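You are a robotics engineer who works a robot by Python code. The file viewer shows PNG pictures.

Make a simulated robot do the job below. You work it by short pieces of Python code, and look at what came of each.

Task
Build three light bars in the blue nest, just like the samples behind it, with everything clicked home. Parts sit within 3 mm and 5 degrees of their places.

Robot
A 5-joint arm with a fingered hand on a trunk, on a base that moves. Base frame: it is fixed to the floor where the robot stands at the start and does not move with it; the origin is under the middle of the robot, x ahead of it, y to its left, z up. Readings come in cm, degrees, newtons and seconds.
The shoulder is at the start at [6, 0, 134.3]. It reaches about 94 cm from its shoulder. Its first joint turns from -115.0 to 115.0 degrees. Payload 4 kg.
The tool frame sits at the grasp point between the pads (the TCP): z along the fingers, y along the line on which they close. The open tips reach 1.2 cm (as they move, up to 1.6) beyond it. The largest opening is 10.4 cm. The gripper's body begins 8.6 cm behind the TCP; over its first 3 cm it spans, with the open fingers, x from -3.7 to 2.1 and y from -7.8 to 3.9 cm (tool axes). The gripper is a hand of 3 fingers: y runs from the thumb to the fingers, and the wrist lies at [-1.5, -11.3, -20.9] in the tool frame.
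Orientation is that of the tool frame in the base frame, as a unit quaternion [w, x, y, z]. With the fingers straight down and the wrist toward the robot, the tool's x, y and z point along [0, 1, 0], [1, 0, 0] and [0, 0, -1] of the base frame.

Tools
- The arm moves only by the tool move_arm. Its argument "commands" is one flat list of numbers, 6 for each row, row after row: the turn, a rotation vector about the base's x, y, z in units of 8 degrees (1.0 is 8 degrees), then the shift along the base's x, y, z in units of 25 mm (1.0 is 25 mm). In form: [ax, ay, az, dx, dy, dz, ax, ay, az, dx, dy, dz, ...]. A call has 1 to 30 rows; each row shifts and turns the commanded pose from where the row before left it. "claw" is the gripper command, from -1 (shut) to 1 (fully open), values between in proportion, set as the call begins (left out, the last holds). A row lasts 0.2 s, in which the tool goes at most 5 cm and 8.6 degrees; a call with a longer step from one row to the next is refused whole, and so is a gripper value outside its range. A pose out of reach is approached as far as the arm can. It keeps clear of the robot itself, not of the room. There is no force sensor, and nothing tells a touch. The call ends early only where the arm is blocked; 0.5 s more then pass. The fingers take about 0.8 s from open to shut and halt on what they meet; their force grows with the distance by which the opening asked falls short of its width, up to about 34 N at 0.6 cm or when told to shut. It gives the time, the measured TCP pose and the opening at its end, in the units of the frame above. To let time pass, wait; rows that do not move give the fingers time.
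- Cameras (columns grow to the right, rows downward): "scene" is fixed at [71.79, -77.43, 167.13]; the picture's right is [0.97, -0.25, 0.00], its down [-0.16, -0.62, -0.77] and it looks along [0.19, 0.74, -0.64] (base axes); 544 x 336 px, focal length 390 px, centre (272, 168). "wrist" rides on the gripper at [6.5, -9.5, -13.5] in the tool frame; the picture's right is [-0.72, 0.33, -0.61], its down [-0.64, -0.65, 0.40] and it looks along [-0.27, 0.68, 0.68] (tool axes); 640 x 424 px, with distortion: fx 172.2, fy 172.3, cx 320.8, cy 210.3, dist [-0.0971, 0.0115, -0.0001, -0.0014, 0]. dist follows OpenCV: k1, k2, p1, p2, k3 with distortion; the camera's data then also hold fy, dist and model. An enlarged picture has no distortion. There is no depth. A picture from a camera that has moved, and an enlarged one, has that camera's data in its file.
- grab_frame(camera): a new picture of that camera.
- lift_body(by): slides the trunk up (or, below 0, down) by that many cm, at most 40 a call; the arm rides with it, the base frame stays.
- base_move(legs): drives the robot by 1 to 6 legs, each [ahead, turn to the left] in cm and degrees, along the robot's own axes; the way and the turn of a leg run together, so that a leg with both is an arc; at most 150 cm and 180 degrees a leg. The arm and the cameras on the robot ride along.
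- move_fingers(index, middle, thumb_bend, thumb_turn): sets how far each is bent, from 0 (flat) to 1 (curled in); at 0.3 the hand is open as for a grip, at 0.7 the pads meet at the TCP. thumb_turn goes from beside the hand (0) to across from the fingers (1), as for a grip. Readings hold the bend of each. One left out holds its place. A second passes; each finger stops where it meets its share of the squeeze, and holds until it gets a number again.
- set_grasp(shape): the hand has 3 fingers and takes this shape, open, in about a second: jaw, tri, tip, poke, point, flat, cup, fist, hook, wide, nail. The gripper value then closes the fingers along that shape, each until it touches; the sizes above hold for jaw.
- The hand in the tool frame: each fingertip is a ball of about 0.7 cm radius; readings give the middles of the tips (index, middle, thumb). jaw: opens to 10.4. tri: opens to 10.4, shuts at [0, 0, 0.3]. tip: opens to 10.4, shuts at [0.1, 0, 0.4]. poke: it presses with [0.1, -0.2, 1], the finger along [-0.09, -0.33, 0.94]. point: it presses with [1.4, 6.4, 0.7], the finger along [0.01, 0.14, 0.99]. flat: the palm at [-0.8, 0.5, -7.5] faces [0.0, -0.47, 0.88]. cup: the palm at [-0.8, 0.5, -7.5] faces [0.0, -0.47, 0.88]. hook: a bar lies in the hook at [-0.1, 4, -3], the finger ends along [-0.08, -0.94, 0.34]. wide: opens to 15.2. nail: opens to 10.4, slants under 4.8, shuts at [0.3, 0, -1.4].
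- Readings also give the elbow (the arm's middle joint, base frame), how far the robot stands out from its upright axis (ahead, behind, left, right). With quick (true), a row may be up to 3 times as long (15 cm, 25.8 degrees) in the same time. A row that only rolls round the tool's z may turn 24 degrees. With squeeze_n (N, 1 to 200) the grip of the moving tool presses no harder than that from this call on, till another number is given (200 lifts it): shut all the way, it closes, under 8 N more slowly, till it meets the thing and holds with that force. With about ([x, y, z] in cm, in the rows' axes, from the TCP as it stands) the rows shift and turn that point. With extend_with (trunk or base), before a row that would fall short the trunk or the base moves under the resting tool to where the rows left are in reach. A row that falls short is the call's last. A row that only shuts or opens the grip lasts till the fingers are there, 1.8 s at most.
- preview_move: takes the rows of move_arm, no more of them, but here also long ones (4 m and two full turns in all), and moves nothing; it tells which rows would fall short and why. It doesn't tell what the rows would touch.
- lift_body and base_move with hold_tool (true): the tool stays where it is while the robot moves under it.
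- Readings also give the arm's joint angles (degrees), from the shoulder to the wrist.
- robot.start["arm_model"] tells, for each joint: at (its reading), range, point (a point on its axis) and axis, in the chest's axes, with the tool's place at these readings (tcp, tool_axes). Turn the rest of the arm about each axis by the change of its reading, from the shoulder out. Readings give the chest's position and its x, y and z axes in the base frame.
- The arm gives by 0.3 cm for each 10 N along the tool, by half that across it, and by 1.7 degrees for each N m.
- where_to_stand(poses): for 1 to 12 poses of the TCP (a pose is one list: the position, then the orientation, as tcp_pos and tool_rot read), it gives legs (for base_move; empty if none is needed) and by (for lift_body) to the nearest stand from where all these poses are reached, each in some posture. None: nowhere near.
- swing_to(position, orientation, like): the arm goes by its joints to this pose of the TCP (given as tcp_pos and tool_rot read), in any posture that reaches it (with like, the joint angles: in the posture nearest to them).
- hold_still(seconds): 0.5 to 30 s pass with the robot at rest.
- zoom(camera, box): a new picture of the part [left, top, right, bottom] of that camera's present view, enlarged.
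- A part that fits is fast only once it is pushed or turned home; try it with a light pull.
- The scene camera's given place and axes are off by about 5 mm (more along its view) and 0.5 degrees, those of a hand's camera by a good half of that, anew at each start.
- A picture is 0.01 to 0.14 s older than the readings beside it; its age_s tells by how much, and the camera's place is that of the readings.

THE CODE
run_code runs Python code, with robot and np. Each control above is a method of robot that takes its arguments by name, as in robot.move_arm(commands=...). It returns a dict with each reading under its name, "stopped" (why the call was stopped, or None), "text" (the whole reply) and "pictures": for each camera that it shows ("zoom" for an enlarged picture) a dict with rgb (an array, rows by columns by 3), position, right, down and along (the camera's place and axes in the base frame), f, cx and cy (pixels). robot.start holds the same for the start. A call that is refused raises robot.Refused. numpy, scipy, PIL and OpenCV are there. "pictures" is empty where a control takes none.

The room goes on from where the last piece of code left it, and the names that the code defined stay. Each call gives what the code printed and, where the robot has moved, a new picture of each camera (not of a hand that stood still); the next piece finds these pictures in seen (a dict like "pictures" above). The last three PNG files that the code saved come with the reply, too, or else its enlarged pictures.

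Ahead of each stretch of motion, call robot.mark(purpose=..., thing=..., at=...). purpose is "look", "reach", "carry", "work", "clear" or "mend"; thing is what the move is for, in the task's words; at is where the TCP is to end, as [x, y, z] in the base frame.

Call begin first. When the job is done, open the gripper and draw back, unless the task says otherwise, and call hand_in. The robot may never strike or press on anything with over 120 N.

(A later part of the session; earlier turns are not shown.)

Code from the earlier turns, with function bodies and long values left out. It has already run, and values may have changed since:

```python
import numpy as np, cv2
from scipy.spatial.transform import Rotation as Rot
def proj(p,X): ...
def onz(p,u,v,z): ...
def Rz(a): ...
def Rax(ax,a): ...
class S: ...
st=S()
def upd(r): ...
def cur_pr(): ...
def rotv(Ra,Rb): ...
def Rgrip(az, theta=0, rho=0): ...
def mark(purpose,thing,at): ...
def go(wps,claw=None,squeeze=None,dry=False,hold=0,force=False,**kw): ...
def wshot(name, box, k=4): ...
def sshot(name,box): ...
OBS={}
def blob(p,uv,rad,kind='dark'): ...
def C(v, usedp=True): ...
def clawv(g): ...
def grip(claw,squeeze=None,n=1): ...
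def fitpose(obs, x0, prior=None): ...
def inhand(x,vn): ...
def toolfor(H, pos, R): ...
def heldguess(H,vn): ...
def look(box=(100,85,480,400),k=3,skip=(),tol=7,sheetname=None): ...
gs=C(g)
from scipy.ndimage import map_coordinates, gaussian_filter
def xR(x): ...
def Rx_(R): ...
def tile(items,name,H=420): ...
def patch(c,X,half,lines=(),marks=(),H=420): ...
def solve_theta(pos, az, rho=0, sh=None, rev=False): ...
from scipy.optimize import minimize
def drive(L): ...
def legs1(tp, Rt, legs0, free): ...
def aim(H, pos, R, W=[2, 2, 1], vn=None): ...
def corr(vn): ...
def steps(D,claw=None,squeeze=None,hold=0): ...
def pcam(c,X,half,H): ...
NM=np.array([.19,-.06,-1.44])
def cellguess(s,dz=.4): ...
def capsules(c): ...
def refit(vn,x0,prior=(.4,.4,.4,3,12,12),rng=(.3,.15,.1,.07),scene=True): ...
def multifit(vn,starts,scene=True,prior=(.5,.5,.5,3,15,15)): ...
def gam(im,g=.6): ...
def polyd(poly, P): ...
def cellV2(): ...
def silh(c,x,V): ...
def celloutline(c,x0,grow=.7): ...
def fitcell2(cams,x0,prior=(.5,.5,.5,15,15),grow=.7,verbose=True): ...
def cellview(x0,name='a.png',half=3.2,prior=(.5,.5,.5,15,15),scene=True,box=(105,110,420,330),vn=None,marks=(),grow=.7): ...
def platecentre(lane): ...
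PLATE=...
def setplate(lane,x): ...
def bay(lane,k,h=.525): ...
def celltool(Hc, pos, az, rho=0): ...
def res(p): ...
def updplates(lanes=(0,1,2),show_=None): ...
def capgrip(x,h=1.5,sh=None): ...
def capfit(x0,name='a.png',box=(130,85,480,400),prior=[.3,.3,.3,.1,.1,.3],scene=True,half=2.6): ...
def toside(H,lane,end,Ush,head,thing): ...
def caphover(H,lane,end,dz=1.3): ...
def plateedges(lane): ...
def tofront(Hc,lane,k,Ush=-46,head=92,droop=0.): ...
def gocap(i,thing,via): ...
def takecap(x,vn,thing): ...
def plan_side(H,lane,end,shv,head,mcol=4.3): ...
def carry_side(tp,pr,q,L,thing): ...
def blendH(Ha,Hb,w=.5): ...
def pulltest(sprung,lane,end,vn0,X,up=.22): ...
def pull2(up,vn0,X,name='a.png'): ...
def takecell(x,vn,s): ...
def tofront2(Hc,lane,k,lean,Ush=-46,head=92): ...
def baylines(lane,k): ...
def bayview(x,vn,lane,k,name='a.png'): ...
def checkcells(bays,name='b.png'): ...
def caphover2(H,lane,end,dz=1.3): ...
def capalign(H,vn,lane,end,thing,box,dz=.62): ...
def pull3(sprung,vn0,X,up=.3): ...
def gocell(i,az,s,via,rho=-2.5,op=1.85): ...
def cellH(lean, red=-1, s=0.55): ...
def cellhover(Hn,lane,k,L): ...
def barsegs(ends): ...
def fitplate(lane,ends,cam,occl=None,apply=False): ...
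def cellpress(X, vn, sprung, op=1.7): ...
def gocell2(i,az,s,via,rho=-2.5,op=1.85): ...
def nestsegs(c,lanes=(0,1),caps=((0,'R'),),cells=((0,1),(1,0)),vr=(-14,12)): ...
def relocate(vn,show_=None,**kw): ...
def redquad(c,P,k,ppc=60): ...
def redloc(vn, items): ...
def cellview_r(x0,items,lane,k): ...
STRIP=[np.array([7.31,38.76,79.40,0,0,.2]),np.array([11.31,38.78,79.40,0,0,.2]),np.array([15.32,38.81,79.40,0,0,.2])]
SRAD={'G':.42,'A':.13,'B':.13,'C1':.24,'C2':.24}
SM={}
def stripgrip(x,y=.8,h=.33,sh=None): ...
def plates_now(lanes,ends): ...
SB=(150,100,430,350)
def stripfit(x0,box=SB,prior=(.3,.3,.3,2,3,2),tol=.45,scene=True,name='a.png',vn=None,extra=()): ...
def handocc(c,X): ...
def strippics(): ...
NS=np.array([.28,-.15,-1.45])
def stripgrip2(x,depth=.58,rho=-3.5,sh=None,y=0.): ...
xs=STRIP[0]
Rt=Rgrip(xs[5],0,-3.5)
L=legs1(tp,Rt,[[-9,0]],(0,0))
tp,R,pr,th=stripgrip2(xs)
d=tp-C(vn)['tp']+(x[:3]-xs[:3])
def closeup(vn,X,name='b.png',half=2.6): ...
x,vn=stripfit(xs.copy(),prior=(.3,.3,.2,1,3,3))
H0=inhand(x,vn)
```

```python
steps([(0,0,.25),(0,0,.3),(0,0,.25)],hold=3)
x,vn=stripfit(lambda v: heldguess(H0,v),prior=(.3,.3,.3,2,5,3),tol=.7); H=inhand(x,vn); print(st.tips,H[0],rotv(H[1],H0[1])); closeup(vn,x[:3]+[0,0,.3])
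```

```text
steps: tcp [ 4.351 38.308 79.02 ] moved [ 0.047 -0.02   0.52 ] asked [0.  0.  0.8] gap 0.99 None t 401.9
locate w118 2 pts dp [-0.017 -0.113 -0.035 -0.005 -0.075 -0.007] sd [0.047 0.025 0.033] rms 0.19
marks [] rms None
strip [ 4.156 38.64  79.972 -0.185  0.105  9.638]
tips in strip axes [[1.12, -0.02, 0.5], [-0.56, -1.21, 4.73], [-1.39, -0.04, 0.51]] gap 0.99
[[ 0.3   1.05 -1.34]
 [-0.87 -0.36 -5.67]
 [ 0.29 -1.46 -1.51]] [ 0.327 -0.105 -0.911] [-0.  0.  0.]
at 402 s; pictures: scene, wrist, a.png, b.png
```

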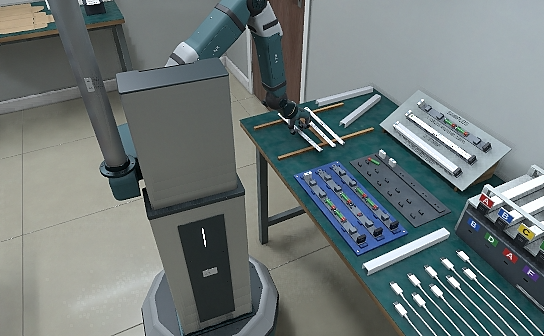

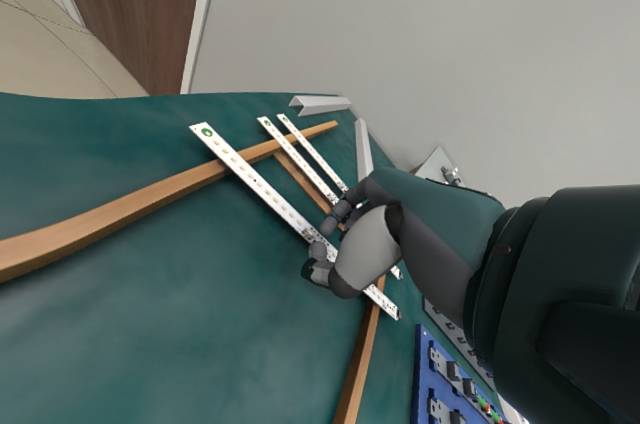

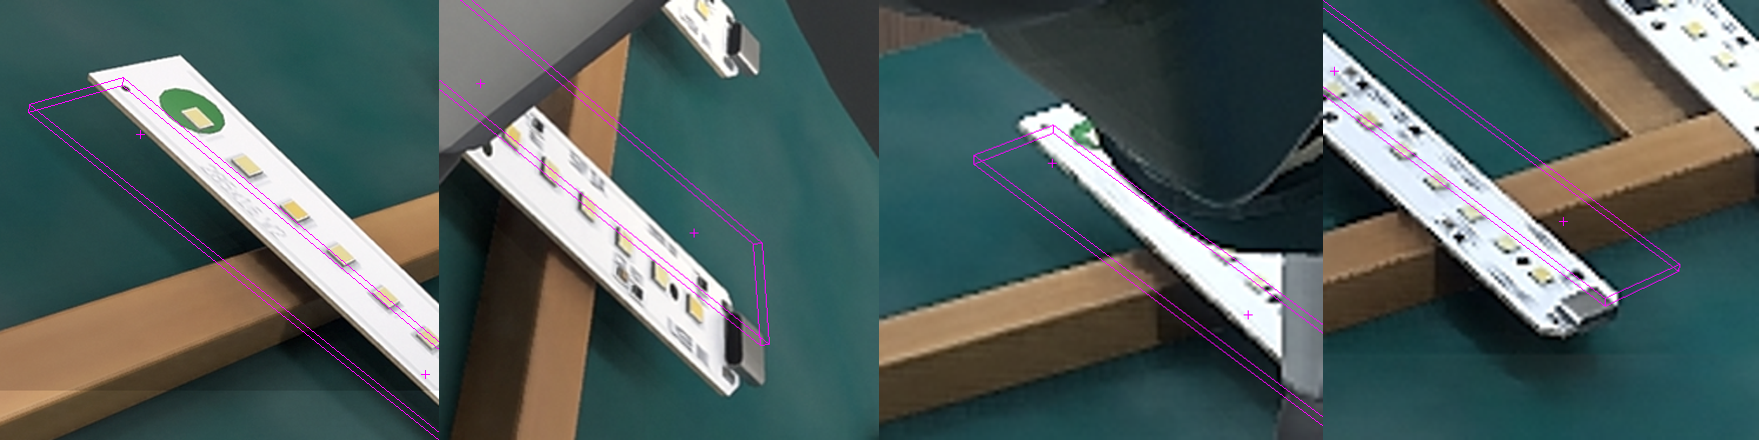

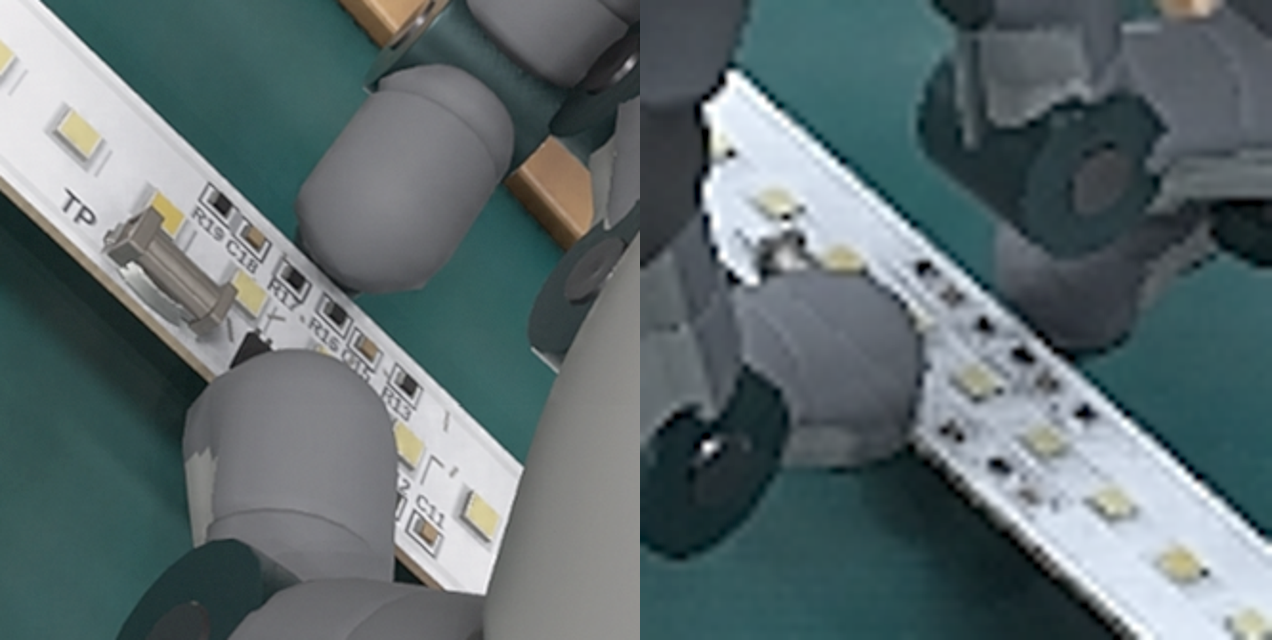

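```python
def stripsearch(x0,cams,dy=7,dp=5):
    ys=np.arange(-13.3,14.1,.45); IN=np.array([[s*.68-.02,y,0] for y in ys for s in(-1,1)]); OUT=np.array([[s*1.12-.02,y,-.08] for y in ys for s in(-1,1)])
    W=[]
    for c in cams:
        a=c['rgb'].astype(np.float32); W.append(gaussian_filter(np.clip((a.min(2)-130)/70,0,1),1))
    best=None; R0_=xR(x0)
    def score(x):
        R=xR(x); s=0
        for c,w in zip(cams,W):
            for P,sg in((IN,1),(OUT,-1)):
                uv=proj(c,x[:3]+P@R.T); s+=sg*map_coordinates(w,[uv[:,1],uv[:,0]],order=1,cval=0).sum()
        return s
    mk=lambda a,b,u=0,z=0: np.r_[x0[:3]+R0_@[u,0,z],Rx_(R0_@Rz(a)@Rax([1,0,0],b))]
    S=[(score(mk(a,b)),a,b) for a in np.arange(-dy,dy+.1,.5) for b in np.arange(-dp,dp+.1,.5)]; _,a,b=max(S)
    r=minimize(lambda p:-score(mk(*p))+(p[2]**2+p[3]**2)*100,[a,b,0,0],method='Nelder-Mead',options={'initial_simplex':np.array([a,b,0,0])+np.vstack([np.zeros(4),np.diag([.3,.3,.1,.1])]),'xatol':.01,'fatol':.05})
    print('search',r.x); return mk(*r.x)
xg=stripsearch(heldguess(H0,vn),[C(vn),C('s'+vn)])
x,_=stripfit(xg,vn=vn,prior=(.3,.3,.3,2,8,3),tol=.4); H=inhand(x,vn); print(H[0],rotv(H[1],H0[1]),Rot.from_matrix(xR(x)).as_euler('ZXY',degrees=True))
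```

```text
search [-6.898 -1.846 -0.036 -0.04 ]
marks ['wA', 'wC1', 'sC2'] rms 0.49
strip [ 4.024 38.66  79.88  -1.975 20.498  2.162]
tips in strip axes [[0.96, 0.08, 1.0], [-1.92, -1.41, 4.39], [-1.37, -0.26, 0.12]] gap 0.99
[ 0.37  -0.237 -0.827] [20.472 -0.471  7.391] [ 2.467 -1.55  20.536]
at 402 s; pictures: a.png
```

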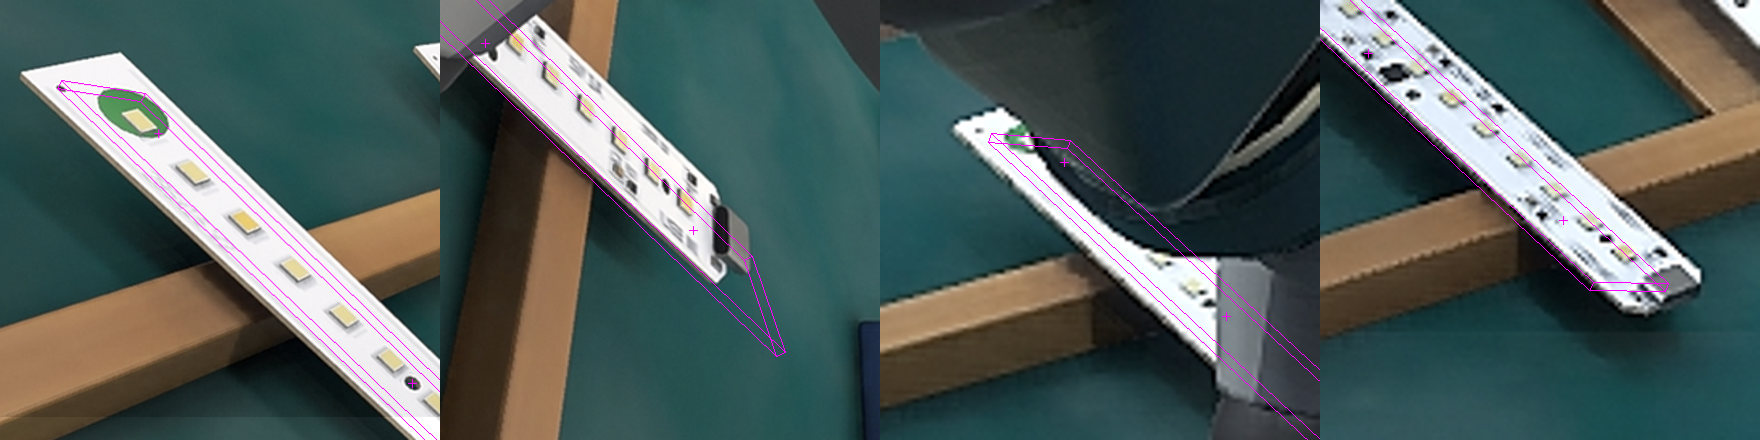

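```python
cw,cs=C(vn),C('s'+vn)
Q=[pcam(c_,x[:3]+xR(x)@[0,yy,-.3],3.6,440) for c_ in(cw,cs) for yy in(11.8,-11.8)]
ob=[(Q[0],SM['G'],np.array([133,112.]),1),(Q[0],SM['A'],np.array([412,383.]),1),(Q[0],(-.82,14.25,0),np.array([21,71.]),1),(Q[0],(.78,14.25,0),np.array([121,53.]),1),(Q[1],SM['B'],np.array([226,186.]),1),(Q[3],SM['C2'],np.array([71,73.]),2),(Q[3],SM['B'],np.array([286,239.]),2),(Q[2],(-.82,14.25,0),np.array([73,122.]),2)]
xm=fitpose(ob,heldguess(H0,vn),[1,1,1,10,10,10])
SM['D']=np.array([-.45,-7.65,0]); SRAD['D']=.13; SM['E']=np.array([-.55,13.9,0]); SRAD['E']=.08
x,_=stripfit(xm,vn=vn,prior=(.3,.3,.3,2,4,3),tol=.2); H=inhand(x,vn); print(H[0],rotv(H[1],H0[1]),Rot.from_matrix(xR(x)).as_euler('ZXY',degrees=True))
```

```text
pose [ 4.11  38.554 79.923  1.41   1.635  5.925] sd [0.01  0.014 0.012 0.08  0.87  0.063] rms 0.57
marks ['wG', 'wA', 'wB', 'wE', 'sB', 'sC2', 'sD'] rms 0.87
strip [ 4.115 38.567 79.91   1.303  2.223  5.9  ]
tips in strip axes [[1.15, 0.13, 0.6], [-0.6, -1.05, 4.8], [-1.36, -0.05, 0.53]] gap 0.99
[ 0.263 -0.161 -0.852] [1.973 1.427 3.837] [5.875 1.415 2.152]
at 402 s; pictures: a.png
```

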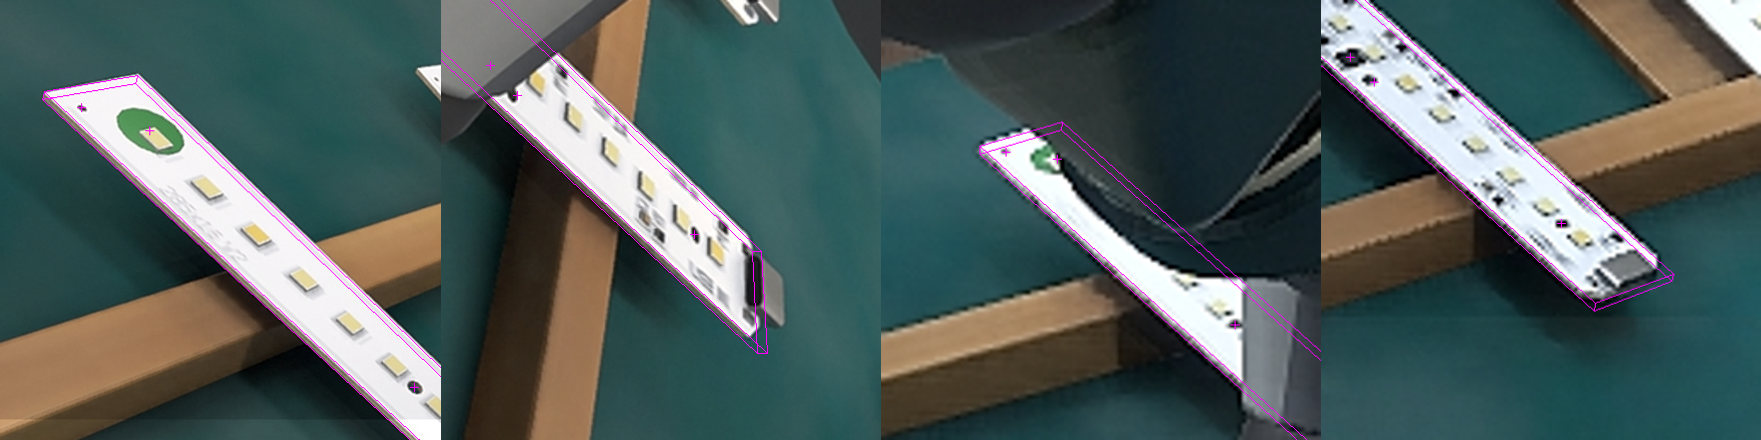

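```python
mark('carry','strip',st.p+[0,0,4])
H1=H
go([(st.p+[-.5,0,3.6],*cur_pr())],v=.8,acc=.25,hold=2)
x,vn=stripfit(lambda v: heldguess(H1,v),prior=(.3,.3,.3,2,4,3),tol=.6); H=inhand(x,vn); print(H[0],rotv(H[1],H1[1]),Rot.from_matrix(xR(x)).as_euler('ZXY',degrees=True),st.tips); closeup(vn,x[:3]+[0,0,.3])
```

```text
go 5 rows: tcp [ 3.86  38.304 82.7  ] err [ 0.01  -0.004  0.08 ] [-0.075 -0.141  0.052] gap 0.99 stop None
["joints allow a turn about the tool's z of: [0.0, 0.0]"]
locate w119 2 pts dp [-0.006 -0.037  0.065 -0.056 -0.123  0.056] sd [0.047 0.026 0.038] rms 0.19
marks ['wG', 'wA', 'wB', 'wE', 'sB', 'sC2', 'sD'] rms 1.03
strip [ 3.628 38.571 83.532  1.735  2.603  5.764]
tips in strip axes [[1.15, 0.13, 0.61], [-0.62, -1.03, 4.81], [-1.36, -0.06, 0.52]] gap 0.99
[ 0.274 -0.164 -0.848] [0.316 0.377 0.273] [5.725 1.863 2.512] [[ 0.3   1.05 -1.34]
 [-0.87 -0.36 -5.67]
 [ 0.29 -1.46 -1.51]]
at 404 s; pictures: scene, wrist, a.png, b.png
```

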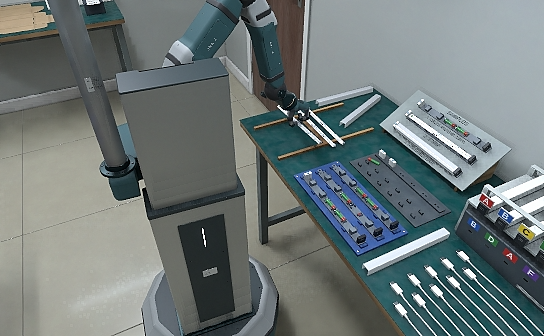

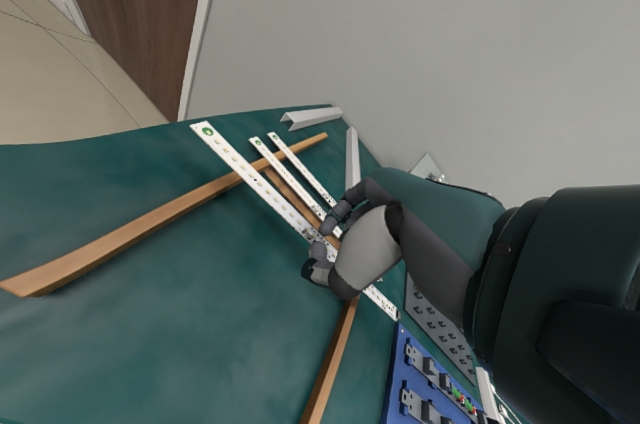

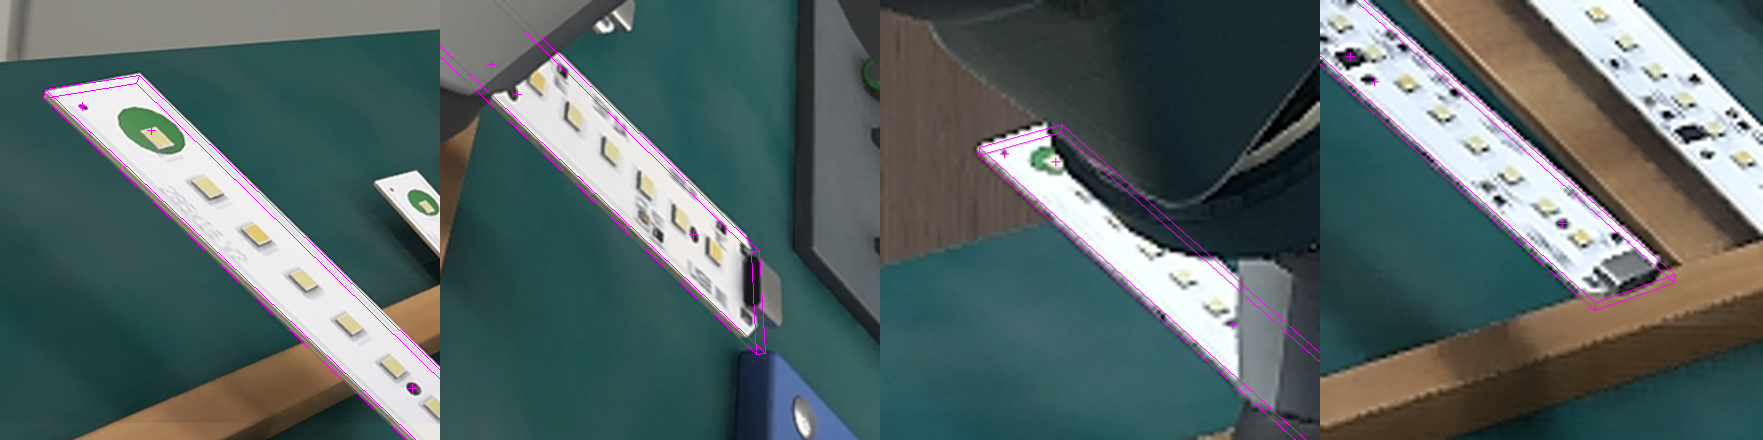

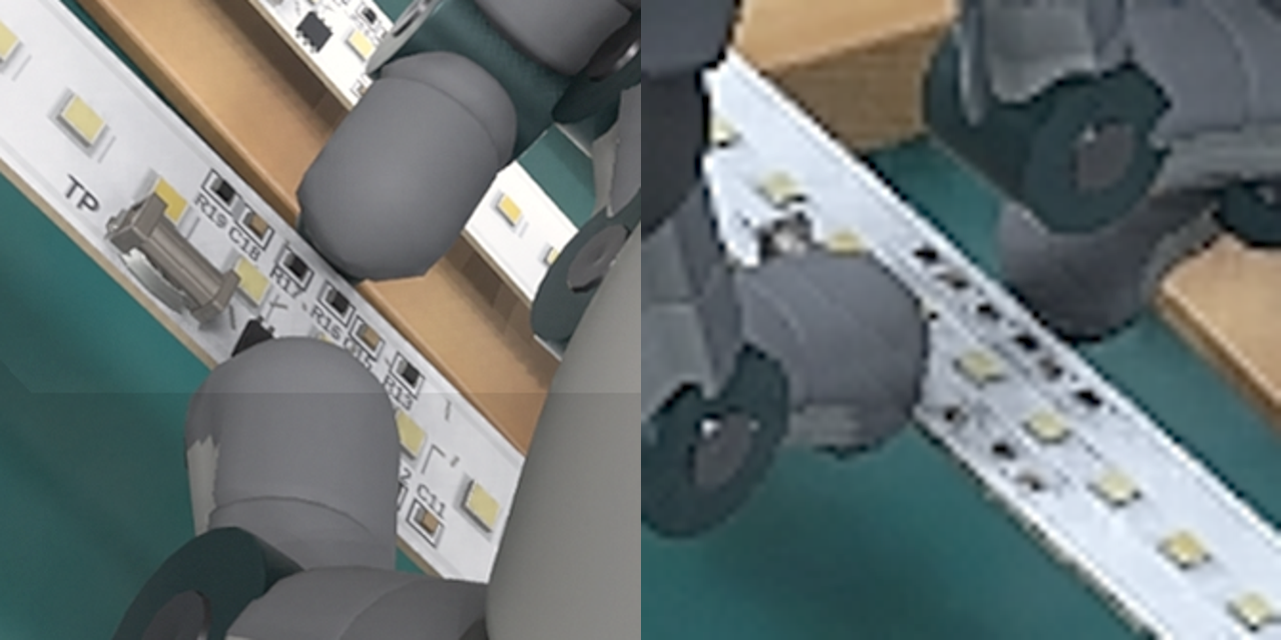

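```python
def stripseat(lane,h=1.46): P=PLATE[lane]; return P[:3]+xR(P)@[.02,.015,h]
def stripaim(H,lane,dz,vn=None,W=(2,.3,3),tilt=0):
    return aim(H,stripseat(lane)+[0,0,dz],Rz(PLATE[lane][5])@Rax([1,0,0],tilt),W=list(W),vn=vn)
seat=stripseat(0); tp,Rt=toolfor(H,seat,Rz(PLATE[0][5])@Rax([0,1,0],0))
L=legs1(tp,Rt,[[-33,0]],(0,0))
mark('carry','strip',tp)
drive(L)
t,pr=stripaim(H,0,2.2)
go([(t+[1.0,.8,.35],*pr),(t,*pr)],v=1.3,w=2.5,acc=.35,hold=2)
SKIP=['c0','c1','n2','g1','g2','bS1A','bS2A','bN0T']
def pedlines(lane):
    P=PLATE[lane]; R=xR(P); out=[]
    for y in(11.5,5.5,-11.0):
        for s in(-1,1): out.append([P[:3]+R@[s*.9,y-.7,1.7],P[:3]+R@[s*.9,y+.7,1.7]])
    return out
def stripreport(x,lane):
    P=PLATE[lane]; s=stripseat(lane)
    for yy in(11.5,0,-11): print('  y',yy,((x[:3]+xR(x)@[0,yy,0]-s)@xR(P)-[0,yy,0]).round(2),end='')
    print('  yaw,pitch,roll',(Rot.from_matrix(xR(P).T@xR(x)).as_euler('ZXY',degrees=True)).round(2))
x,vn=stripfit(lambda v: heldguess(H,v),prior=(.3,.3,.3,2,4,3),tol=.6,extra=pedlines(0)); H2=inhand(x,vn); print(H2[0],rotv(H2[1],H[1]),[n for v,n in OBS if v==vn]); stripreport(x,0)
```

```text
legs [[-32.94, 0.0]] base [-47.077 -10.524  84.93 ] sh [-46.287  -4.406 112.36 ] pr [47.044 -2.877] ik (array([ 82.654,  41.149, 142.053, -46.157,  -2.877]), np.float64(29.6670894799414)) margins [np.float64(17.4), np.float64(53.5), np.float64(12.1)]
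drive: base [-46.369  -9.746  85.23 ] err [0.707 0.774 0.3  ] sh [-45.893  -3.852 112.398] t 406.1 None []
aim [-6.065 -1.478 82.371] [46.524 -3.611] turn left [-0.48  -0.537 -0.178]
go 9 rows: tcp [-6.187 -1.316 82.44 ] err [-0.121  0.162  0.069] [ 0.139  0.197 -0.038] gap 1.05 stop None
["joints allow a turn about the tool's z of: [0.0, 0.0]"]
locate w120 7 pts dp [ 0.007 -0.117 -0.028 -0.017  0.046 -0.015] sd [0.018 0.022 0.017] rms 0.1
marks ['wC1'] rms 0.0
strip [-6.5   -1.034 83.265 -0.326 -0.385 -0.092]
tips in strip axes [[1.12, 0.18, 0.7], [-0.53, -1.01, 4.86], [-1.39, -0.19, 0.55]] gap 1.05
[ 0.286 -0.158 -0.846] [-0.002 -0.002  0.013] ['bN1L1', 'bN1L2', 'bN1T', 'bN2L1', 'bN2L2', 'bN2T', 'n4']
  y 11.5 [-0.09  0.16  2.22]  y 0 [-0.16  0.16  2.28]  y -11 [-0.22  0.16  2.34]  yaw,pitch,roll [-0.33 -0.33 -0.39]
at 409 s; pictures: scene, wrist, a.png
```

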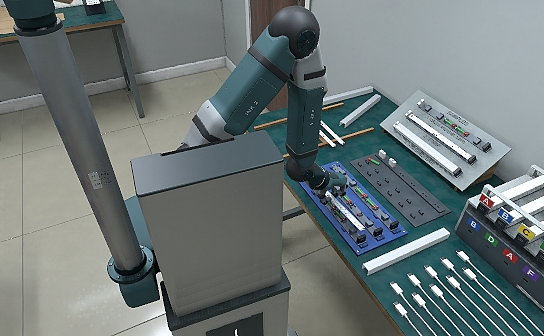

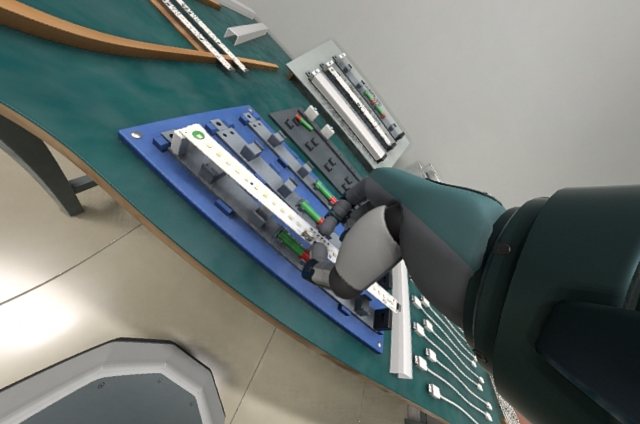

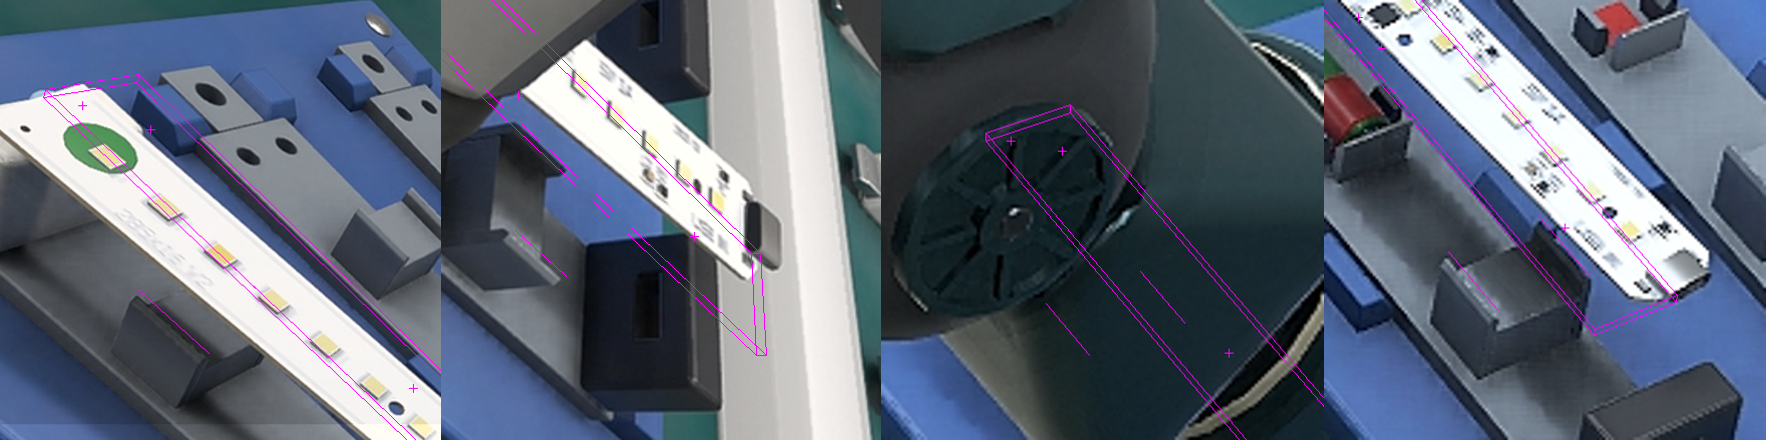

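```python
def findG(c,X,win=2.5):
    pp=c['f']/((X-c['position'])@c['along']); u,v=proj(c,X); R=int(win*pp); x0,y0=max(0,int(u)-R),max(0,int(v)-R)
    a=c['rgb'][y0:int(v)+R,x0:int(u)+R].astype(int)
    if a.size==0: return None
    m=((a[...,1]-a[...,0]>28)&(a[...,1]-a[...,2]>24)).astype(np.uint8); n,lab,s,cen=cv2.connectedComponentsWithStats(m); best=None
    for i in range(1,n):
        h=cv2.convexHull(np.argwhere(lab==i)[:,::-1].astype(np.int32)); Mo=cv2.moments(h); A=Mo['m00']/pp**2
        if .2<A<.9 and (best is None or A>best[0]): best=(A,np.array([Mo['m10']/Mo['m00']+x0,Mo['m01']/Mo['m00']+y0]))
    return None if best is None else best[1]
def stripsearch(x0,cams,dy=7,dp=6):
    R0_=xR(x0); g=findG(cams[0],x0[:3]+R0_@SM['G'])
    ys=np.arange(-13.3,14.1,.45); IN=np.array([[s*.66-.02,y,0] for y in ys for s in(-1,1)]); OUT=np.array([[s*1.12-.02,y,-.08] for y in ys for s in(-1,1)])
    W=[gaussian_filter(np.clip((c['rgb'].astype(np.float32).min(2)-140)/60,0,1),1) for c in cams]
    def score(x):
        R=xR(x); s=0
        for c,w in zip(cams,W):
            for P,sg in((IN,1),(OUT,-1)):
                uv=proj(c,x[:3]+P@R.T); s+=sg*map_coordinates(w,[uv[:,1],uv[:,0]],order=1,cval=0).sum()
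        if g is not None: s-=np.hypot(*(proj(cams[0],x[:3]+R@SM['G'])-g))*3
        return s
    mk=lambda a,b,u=0,z=0,y=0: np.r_[x0[:3]+R0_@[u,y,z],Rx_(R0_@Rz(a)@Rax([1,0,0],b))]
    S=[(score(mk(a,b)),a,b) for a in np.arange(-dy,dy+.1,.5) for b in np.arange(-dp,dp+.1,.5)]; _,a,b=max(S); p0=np.array([a,b,0,0,0])
    r=minimize(lambda p:-score(mk(*p))+(p[2]**2+p[3]**2+p[4]**2)*300,p0,method='Nelder-Mead',options={'initial_simplex':p0+np.vstack([np.zeros(5),np.diag([.3,.3,.08,.08,.08])]),'xatol':.01,'fatol':.05})
    print('search',r.x,'G',g); return mk(*r.x)
def stripnow(H,lane=None,vn=None):
    ex=pedlines(lane) if lane is not None else ()
    def f(v): return stripsearch(heldguess(H,v),[C(v),C('s'+v)])
    if vn is None: x,vn=stripfit_(H,f,ex)
    else: x,vn=stripfit(f(vn),vn=vn,prior=(.2,.2,.2,2,3,3),tol=.3,extra=ex)
    H2=inhand(x,vn); print('in hand',H2[0],'turned',rotv(H2[1],H[1]))
    if lane is not None: stripreport(x,lane)
    return x,vn,H2
def stripfit_(H,f,ex):
    vn=look(SB,k=4,skip=SKIP,tol=10); xg=heldguess(H,vn); uv=proj(gs,xg[:3]+np.array([[0,16.5,0],[0,-16.5,0]])); l,t=uv.min(0)-12; r,b=uv.max(0)+12
    sshot('s'+vn,[int(l),int(t),int(max(r,l+91)),int(max(b,t+57))])
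    return stripfit(f(vn),vn=vn,prior=(.2,.2,.2,2,3,3),tol=.3,extra=ex)
SM['D']=np.array([-.52,-7.6,0])
x,vn,H2=stripnow(H,0,vn); closeup(vn,x[:3]+[0,0,.3])
```

```text
search [ 3.989 -0.191 -0.006 -0.02  -0.018] G [303.474 187.747]
marks ['wG', 'wA', 'wB', 'wC1', 'wE', 'sB', 'sC2', 'sD'] rms 2.18
strip [-6.516 -1.087 83.261 -0.395 -2.989  3.997]
tips in strip axes [[1.18, 0.15, 0.65], [-0.36, -0.93, 4.89], [-1.36, -0.04, 0.61]] gap 1.05
in hand [ 0.234 -0.179 -0.841] turned [-2.745  0.168 -3.982]
  y 11.5 [-0.92  0.08  2.18]  y 0 [-0.17  0.1   2.28]  y -11 [0.55 0.13 2.37]  yaw,pitch,roll [ 3.74 -0.5  -2.97]
at 409 s; pictures: a.png, b.png
```

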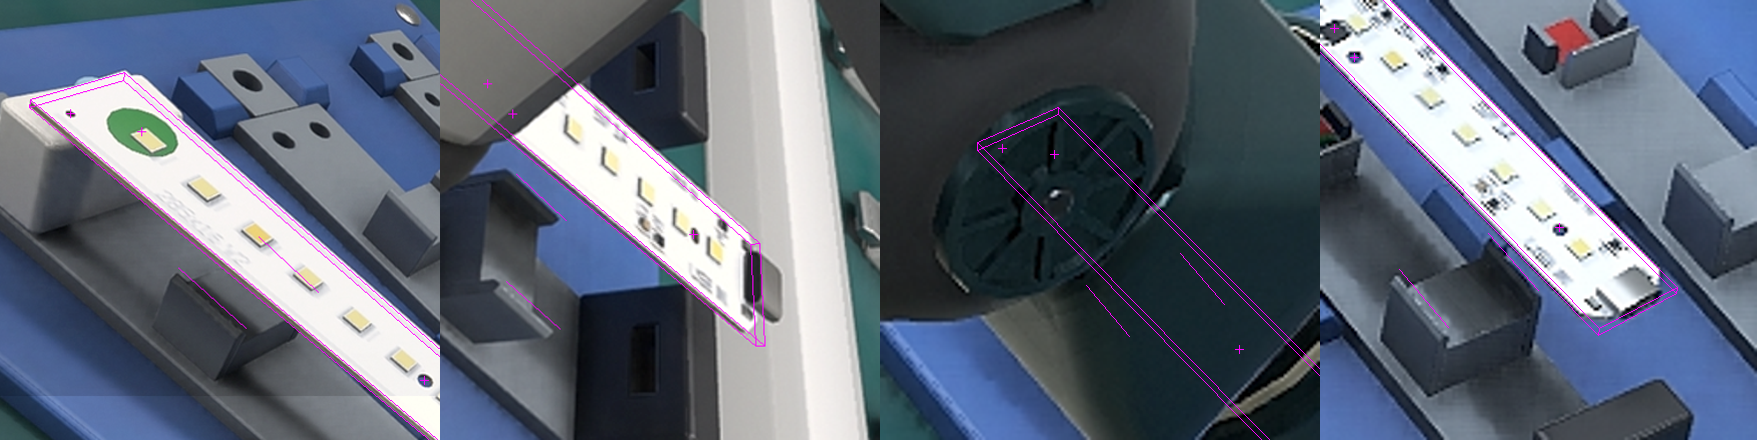

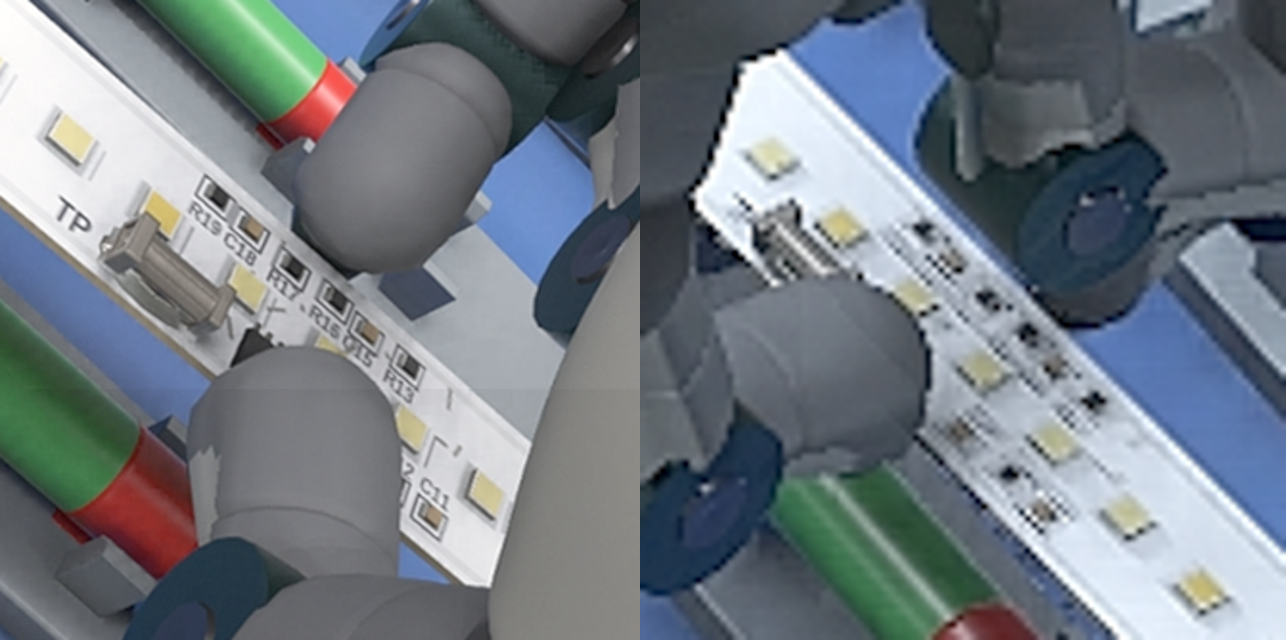

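```python
for W in((.3,.3,3),(1,.3,3)):
    t,pr=stripaim(H2,0,1.5,vn=vn,W=W)
print(cur_pr(),st.p)
# pedestal shape from a close view
c=C('w65'); P=PLATE[0].copy(); P[:3]=[-6.325,-1.216,79.523]; P[5]=.33
def pedbox(P,y):
    R=xR(P); Ls=[]
    for s in(-1,1):
        for (a,z) in((1.05,0),(1.05,1.7),(.85,1.7),(.85,1.3)): Ls.append([P[:3]+R@[s*a,y-.7,z],P[:3]+R@[s*a,y+.7,z]])
    for e in(-.7,.7): 
        q=[P[:3]+R@[a,y+e,z] for a,z in((-1.05,0),(-1.05,1.7),(-.85,1.7),(-.85,1.3),(.85,1.3),(.85,1.7),(1.05,1.7),(1.05,0))]; Ls+=[[q[i],q[i+1]] for i in range(7)]
    return Ls
tile([gam(patch(c,P[:3]+[0,11.5,1],1.9,pedbox(P,11.5),H=600),.9),gam(patch(c,P[:3]+[0,11.5,1],1.9,H=600),.9),gam(patch(c,P[:3]+[0,-11,1],1.9,pedbox(P,-11),H=600),.9)],'a.png',600)
```

```text
aim [-6.117 -1.411 81.651] [49.77   1.113] turn left [2.53  0.098 0.019]
aim [-6.129 -1.412 81.648] [50.622  0.881] turn left [2.363 0.951 0.197]
(np.float64(46.599999999999994), np.float64(-3.3)) [-6.187 -1.316 82.44 ]
at 409 s; pictures: a.png
```

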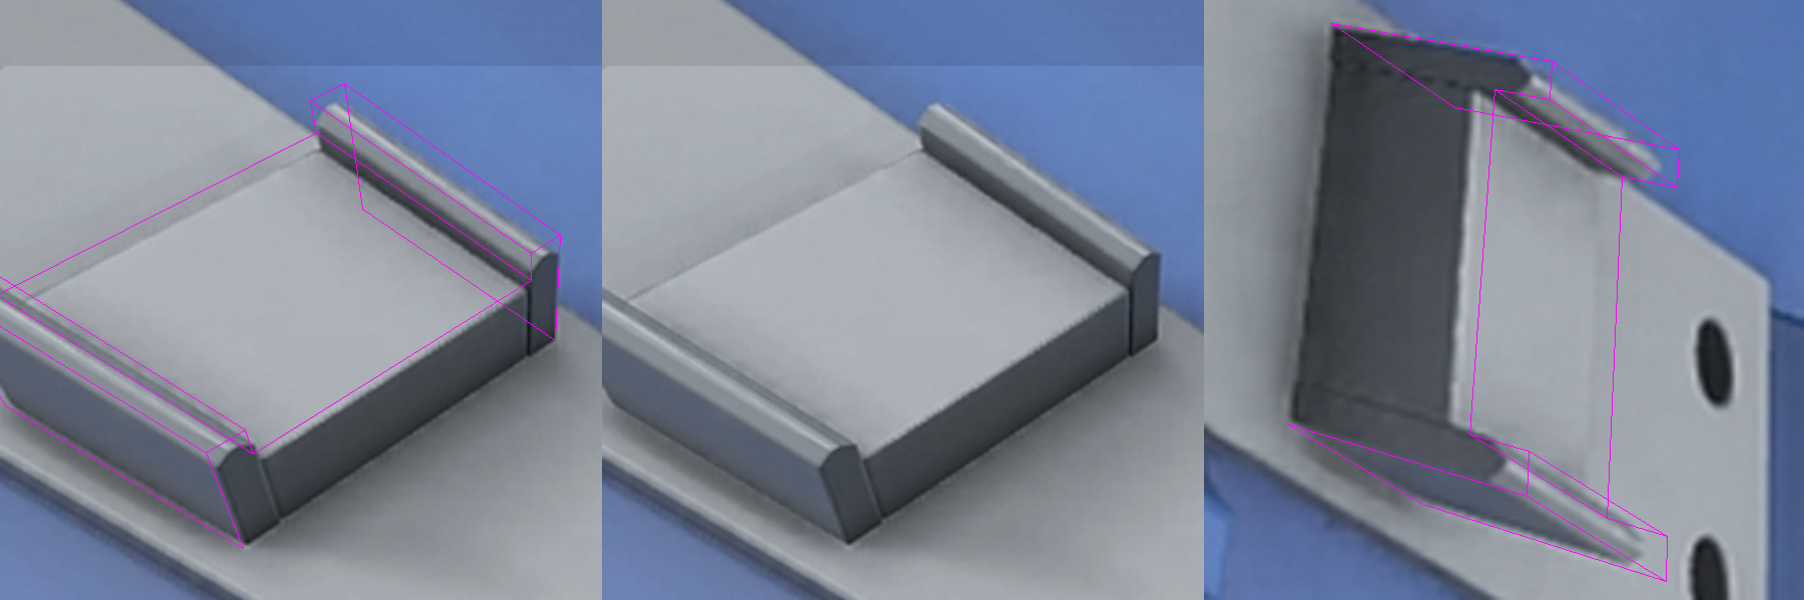

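```python
def stripseat(lane,h=1.34): P=PLATE[lane]; return P[:3]+xR(P)@[.02,.015,h]
def pedlines(lane):
    P=PLATE[lane]; R=xR(P); out=[]
    for y in(11.5,5.5,-11.0):
        for s in(-1,1): out.append([P[:3]+R@[s*.95,y-.7,1.57],P[:3]+R@[s*.95,y+.7,1.57]])
    return out
H=blendH(H2,(H2[0],H2[1]@Rax([0,1,0],2.0)),.6)
mark('work','strip',st.p+[0,0,-2.2])
t,pr=stripaim(H,0,1.8,vn=vn,W=(.3,.3,3))
go([(t,*pr)],v=.6,w=1.5,acc=.2,hold=2)
x,vn,H2=stripnow(H,0)
```

```text
aim [-6.1   -1.41  81.835] [48.575  1.176] turn left [2.592 0.103 0.02 ]
go 4 rows: tcp [-6.047 -1.436 81.93 ] err [ 0.011 -0.044  0.109] [-0.217 -0.287  0.203] gap 0.98 stop None
["joints allow a turn about the tool's z of: [0.0, 0.0]"]
locate w121 7 pts dp [ 0.01   0.114 -0.022  0.027  0.061  0.054] sd [0.018 0.022 0.017] rms 0.14
search [-0.874 -0.141  0.018  0.027  0.012] G [313.29  184.597]
marks ['wG', 'wA', 'wB', 'wC1', 'wE', 'sB', 'sC2', 'sD'] rms 1.82
strip [-6.215 -1.132 82.702  2.222  3.865 -0.271]
tips in strip axes [[1.16, 0.15, 0.65], [-0.85, -0.99, 4.84], [-1.31, -0.15, 0.52]] gap 0.98
in hand [ 0.272 -0.119 -0.825] turned [ 4.092 -0.177  0.769]
  y 11.5 [0.25 0.05 2.28]  y 0 [0.13 0.06 1.84]  y -11 [0.02 0.07 1.41]  yaw,pitch,roll [-0.59  2.21  3.87]
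at 410 s; pictures: scene, wrist, a.png
```

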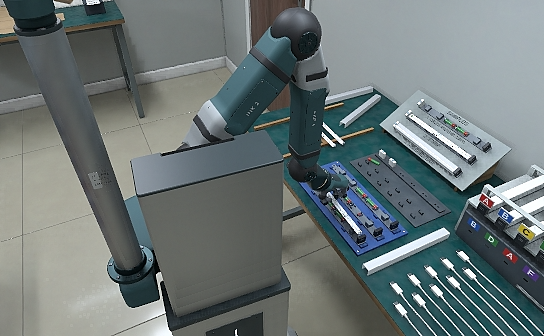

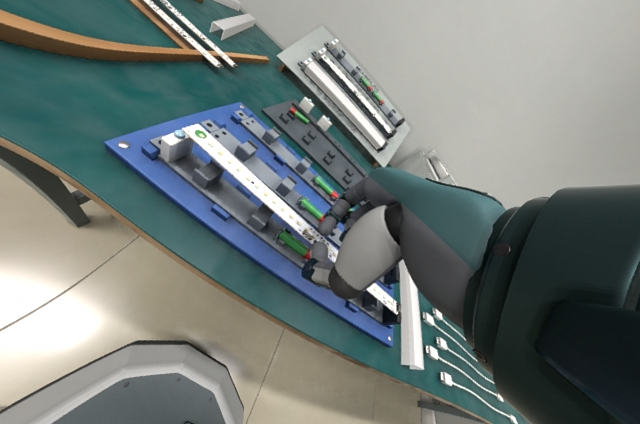

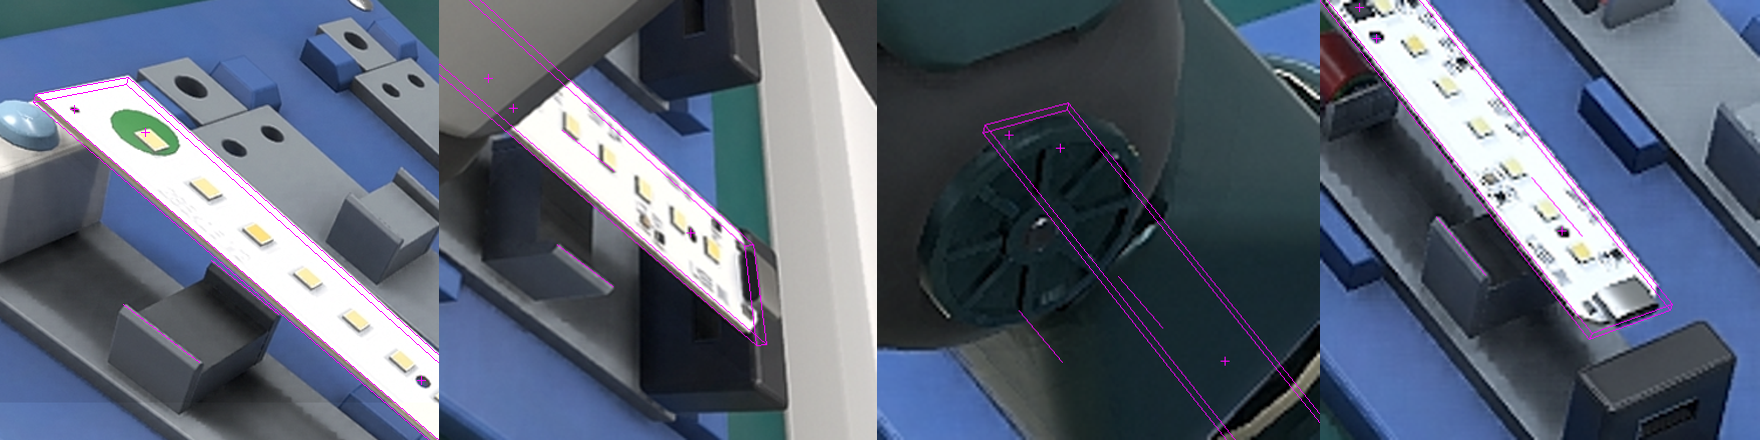

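```python
S0=[np.array([7.31,38.76,79.40,0,0,.2]),STRIP[1],STRIP[2]]
for n in('D','E','C2'):
    pts=[]
    for i in range(3):
        X=S0[i][:3]+xR(S0[i])@SM[n]
        for v in('s0','w1','w108','w22','w21'):
            c=C(v); d=(X-c['position'])@c['along']; uv=proj(c,X)
            if d<3 or not(20<uv[0]<c['rgb'].shape[1]-20 and 20<uv[1]<c['rgb'].shape[0]-20): continue
            r=blob(c,uv,max(3,c['f']/d*SRAD[n]))
            if r is not None and np.hypot(*(r-uv))<c['f']/d*.2+1: pts.append((onz(c,*r,X[2])-S0[i][:3])@xR(S0[i])); print(n,i,v,pts[-1])
    SM[n]=np.median(pts,0)
SM.pop('C1'); print(SM)
x,vn,H2=stripnow(H2,0,vn)
```

```text
D 0 s0 [-0.487 -7.55   0.   ]
D 0 w108 [-0.476 -7.515  0.   ]
D 1 s0 [-0.469 -7.515  0.   ]
D 2 s0 [-0.484 -7.534  0.   ]
E 0 w1 [-0.544 13.922  0.   ]
E 0 w108 [-0.54  13.912  0.   ]
E 0 w21 [-0.535 13.911  0.   ]
E 1 w1 [-0.533 13.916  0.   ]
E 1 w108 [-0.535 13.915  0.   ]
E 1 w22 [-0.541 13.911  0.   ]
E 1 w21 [-0.528 13.914  0.   ]
E 2 w1 [-0.541 13.895  0.   ]
E 2 w108 [-0.539 13.906  0.   ]
E 2 w22 [-0.534 13.903  0.   ]
E 2 w21 [-0.528 13.906  0.   ]
C2 0 s0 [-0.45  -6.956  0.04 ]
C2 0 w108 [-0.361 -6.915  0.04 ]
C2 1 s0 [-0.423 -6.933  0.04 ]
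C2 2 s0 [-0.456 -6.954  0.04 ]
{'G': array([ 0.074, 13.313,  0.007]), 'A': array([-0.031,  7.862,  0.014]), 'B': array([ -0.011, -12.271,  -0.007]), 'C2': array([-0.437, -6.944,  0.04 ]), 'D': array([-0.48 , -7.524,  0.   ]), 'E': array([-0.535, 13.911,  0.   ])}
search [ 0.106  0.016  0.008  0.008 -0.004] G [313.29  184.597]
marks ['wG', 'wA', 'wB', 'wE', 'sB', 'sC2', 'sD'] rms 0.37
strip [-6.238 -1.163 82.72   2.333  3.39  -0.175]
tips in strip axes [[1.19, 0.18, 0.62], [-0.79, -0.95, 4.83], [-1.28, -0.11, 0.51]] gap 0.98
in hand [ 0.241 -0.14  -0.845] turned [-0.477  0.114 -0.078]
  y 11.5 [0.2  0.02 2.32]  y 0 [0.11 0.03 1.86]  y -11 [0.01 0.04 1.41]  yaw,pitch,roll [-0.49  2.33  3.4 ]
at 410 s; pictures: a.png
```

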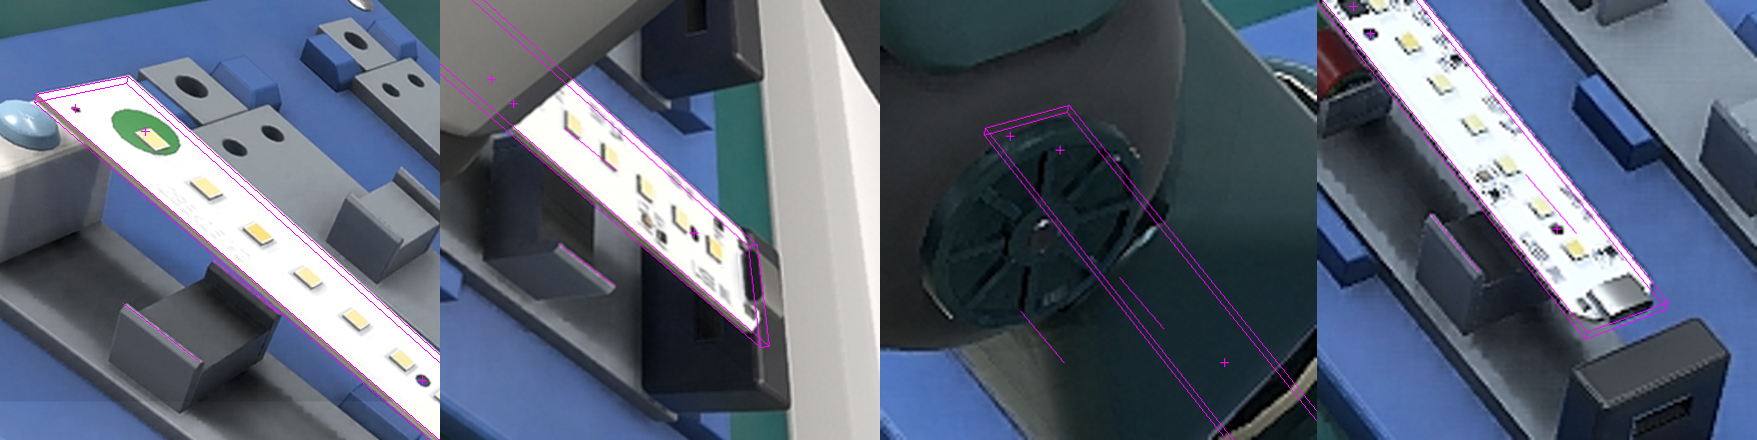

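```python
H=(H2[0],H2[1]@Rax([0,1,0],-1.5))
t,pr=stripaim(H,0,.98,vn=vn,W=(.3,.3,3))
go([(t,*pr)],v=.4,w=1.5,acc=.2,hold=2)
x,vn,H2=stripnow(H2,0)
```

```text
aim [-6.104 -1.422 81.019] [46.439  0.288] turn left [2.004 0.076 0.017]
go 3 rows: tcp [-6.126 -1.522 80.89 ] err [ 0.    -0.057 -0.172] [ 0.184  0.247 -0.353] gap 0.98 stop None
["joints allow a turn about the tool's z of: [0.0, 0.0]"]
locate w122 7 pts dp [ 0.005  0.024  0.036 -0.015 -0.076  0.098] sd [0.017 0.021 0.016] rms 0.13
search [-0.24  -0.1   -0.012  0.003  0.009] G [314.864 184.719]
marks ['wG', 'wA', 'wB', 'wE', 'sB', 'sC2', 'sD'] rms 0.7
strip [-6.312 -1.215 81.757  2.199  2.073 -0.182]
tips in strip axes [[1.19, 0.19, 0.63], [-0.81, -0.94, 4.83], [-1.29, -0.11, 0.5]] gap 0.98
in hand [ 0.233 -0.137 -0.848] turned [ 0.207 -0.019  0.079]
  y 11.5 [ 0.12 -0.04  1.33]  y 0 [ 0.03 -0.03  0.89]  y -11 [-0.06 -0.02  0.47]  yaw,pitch,roll [-0.46  2.2   2.08]
at 411 s; pictures: scene, wrist, a.png
```

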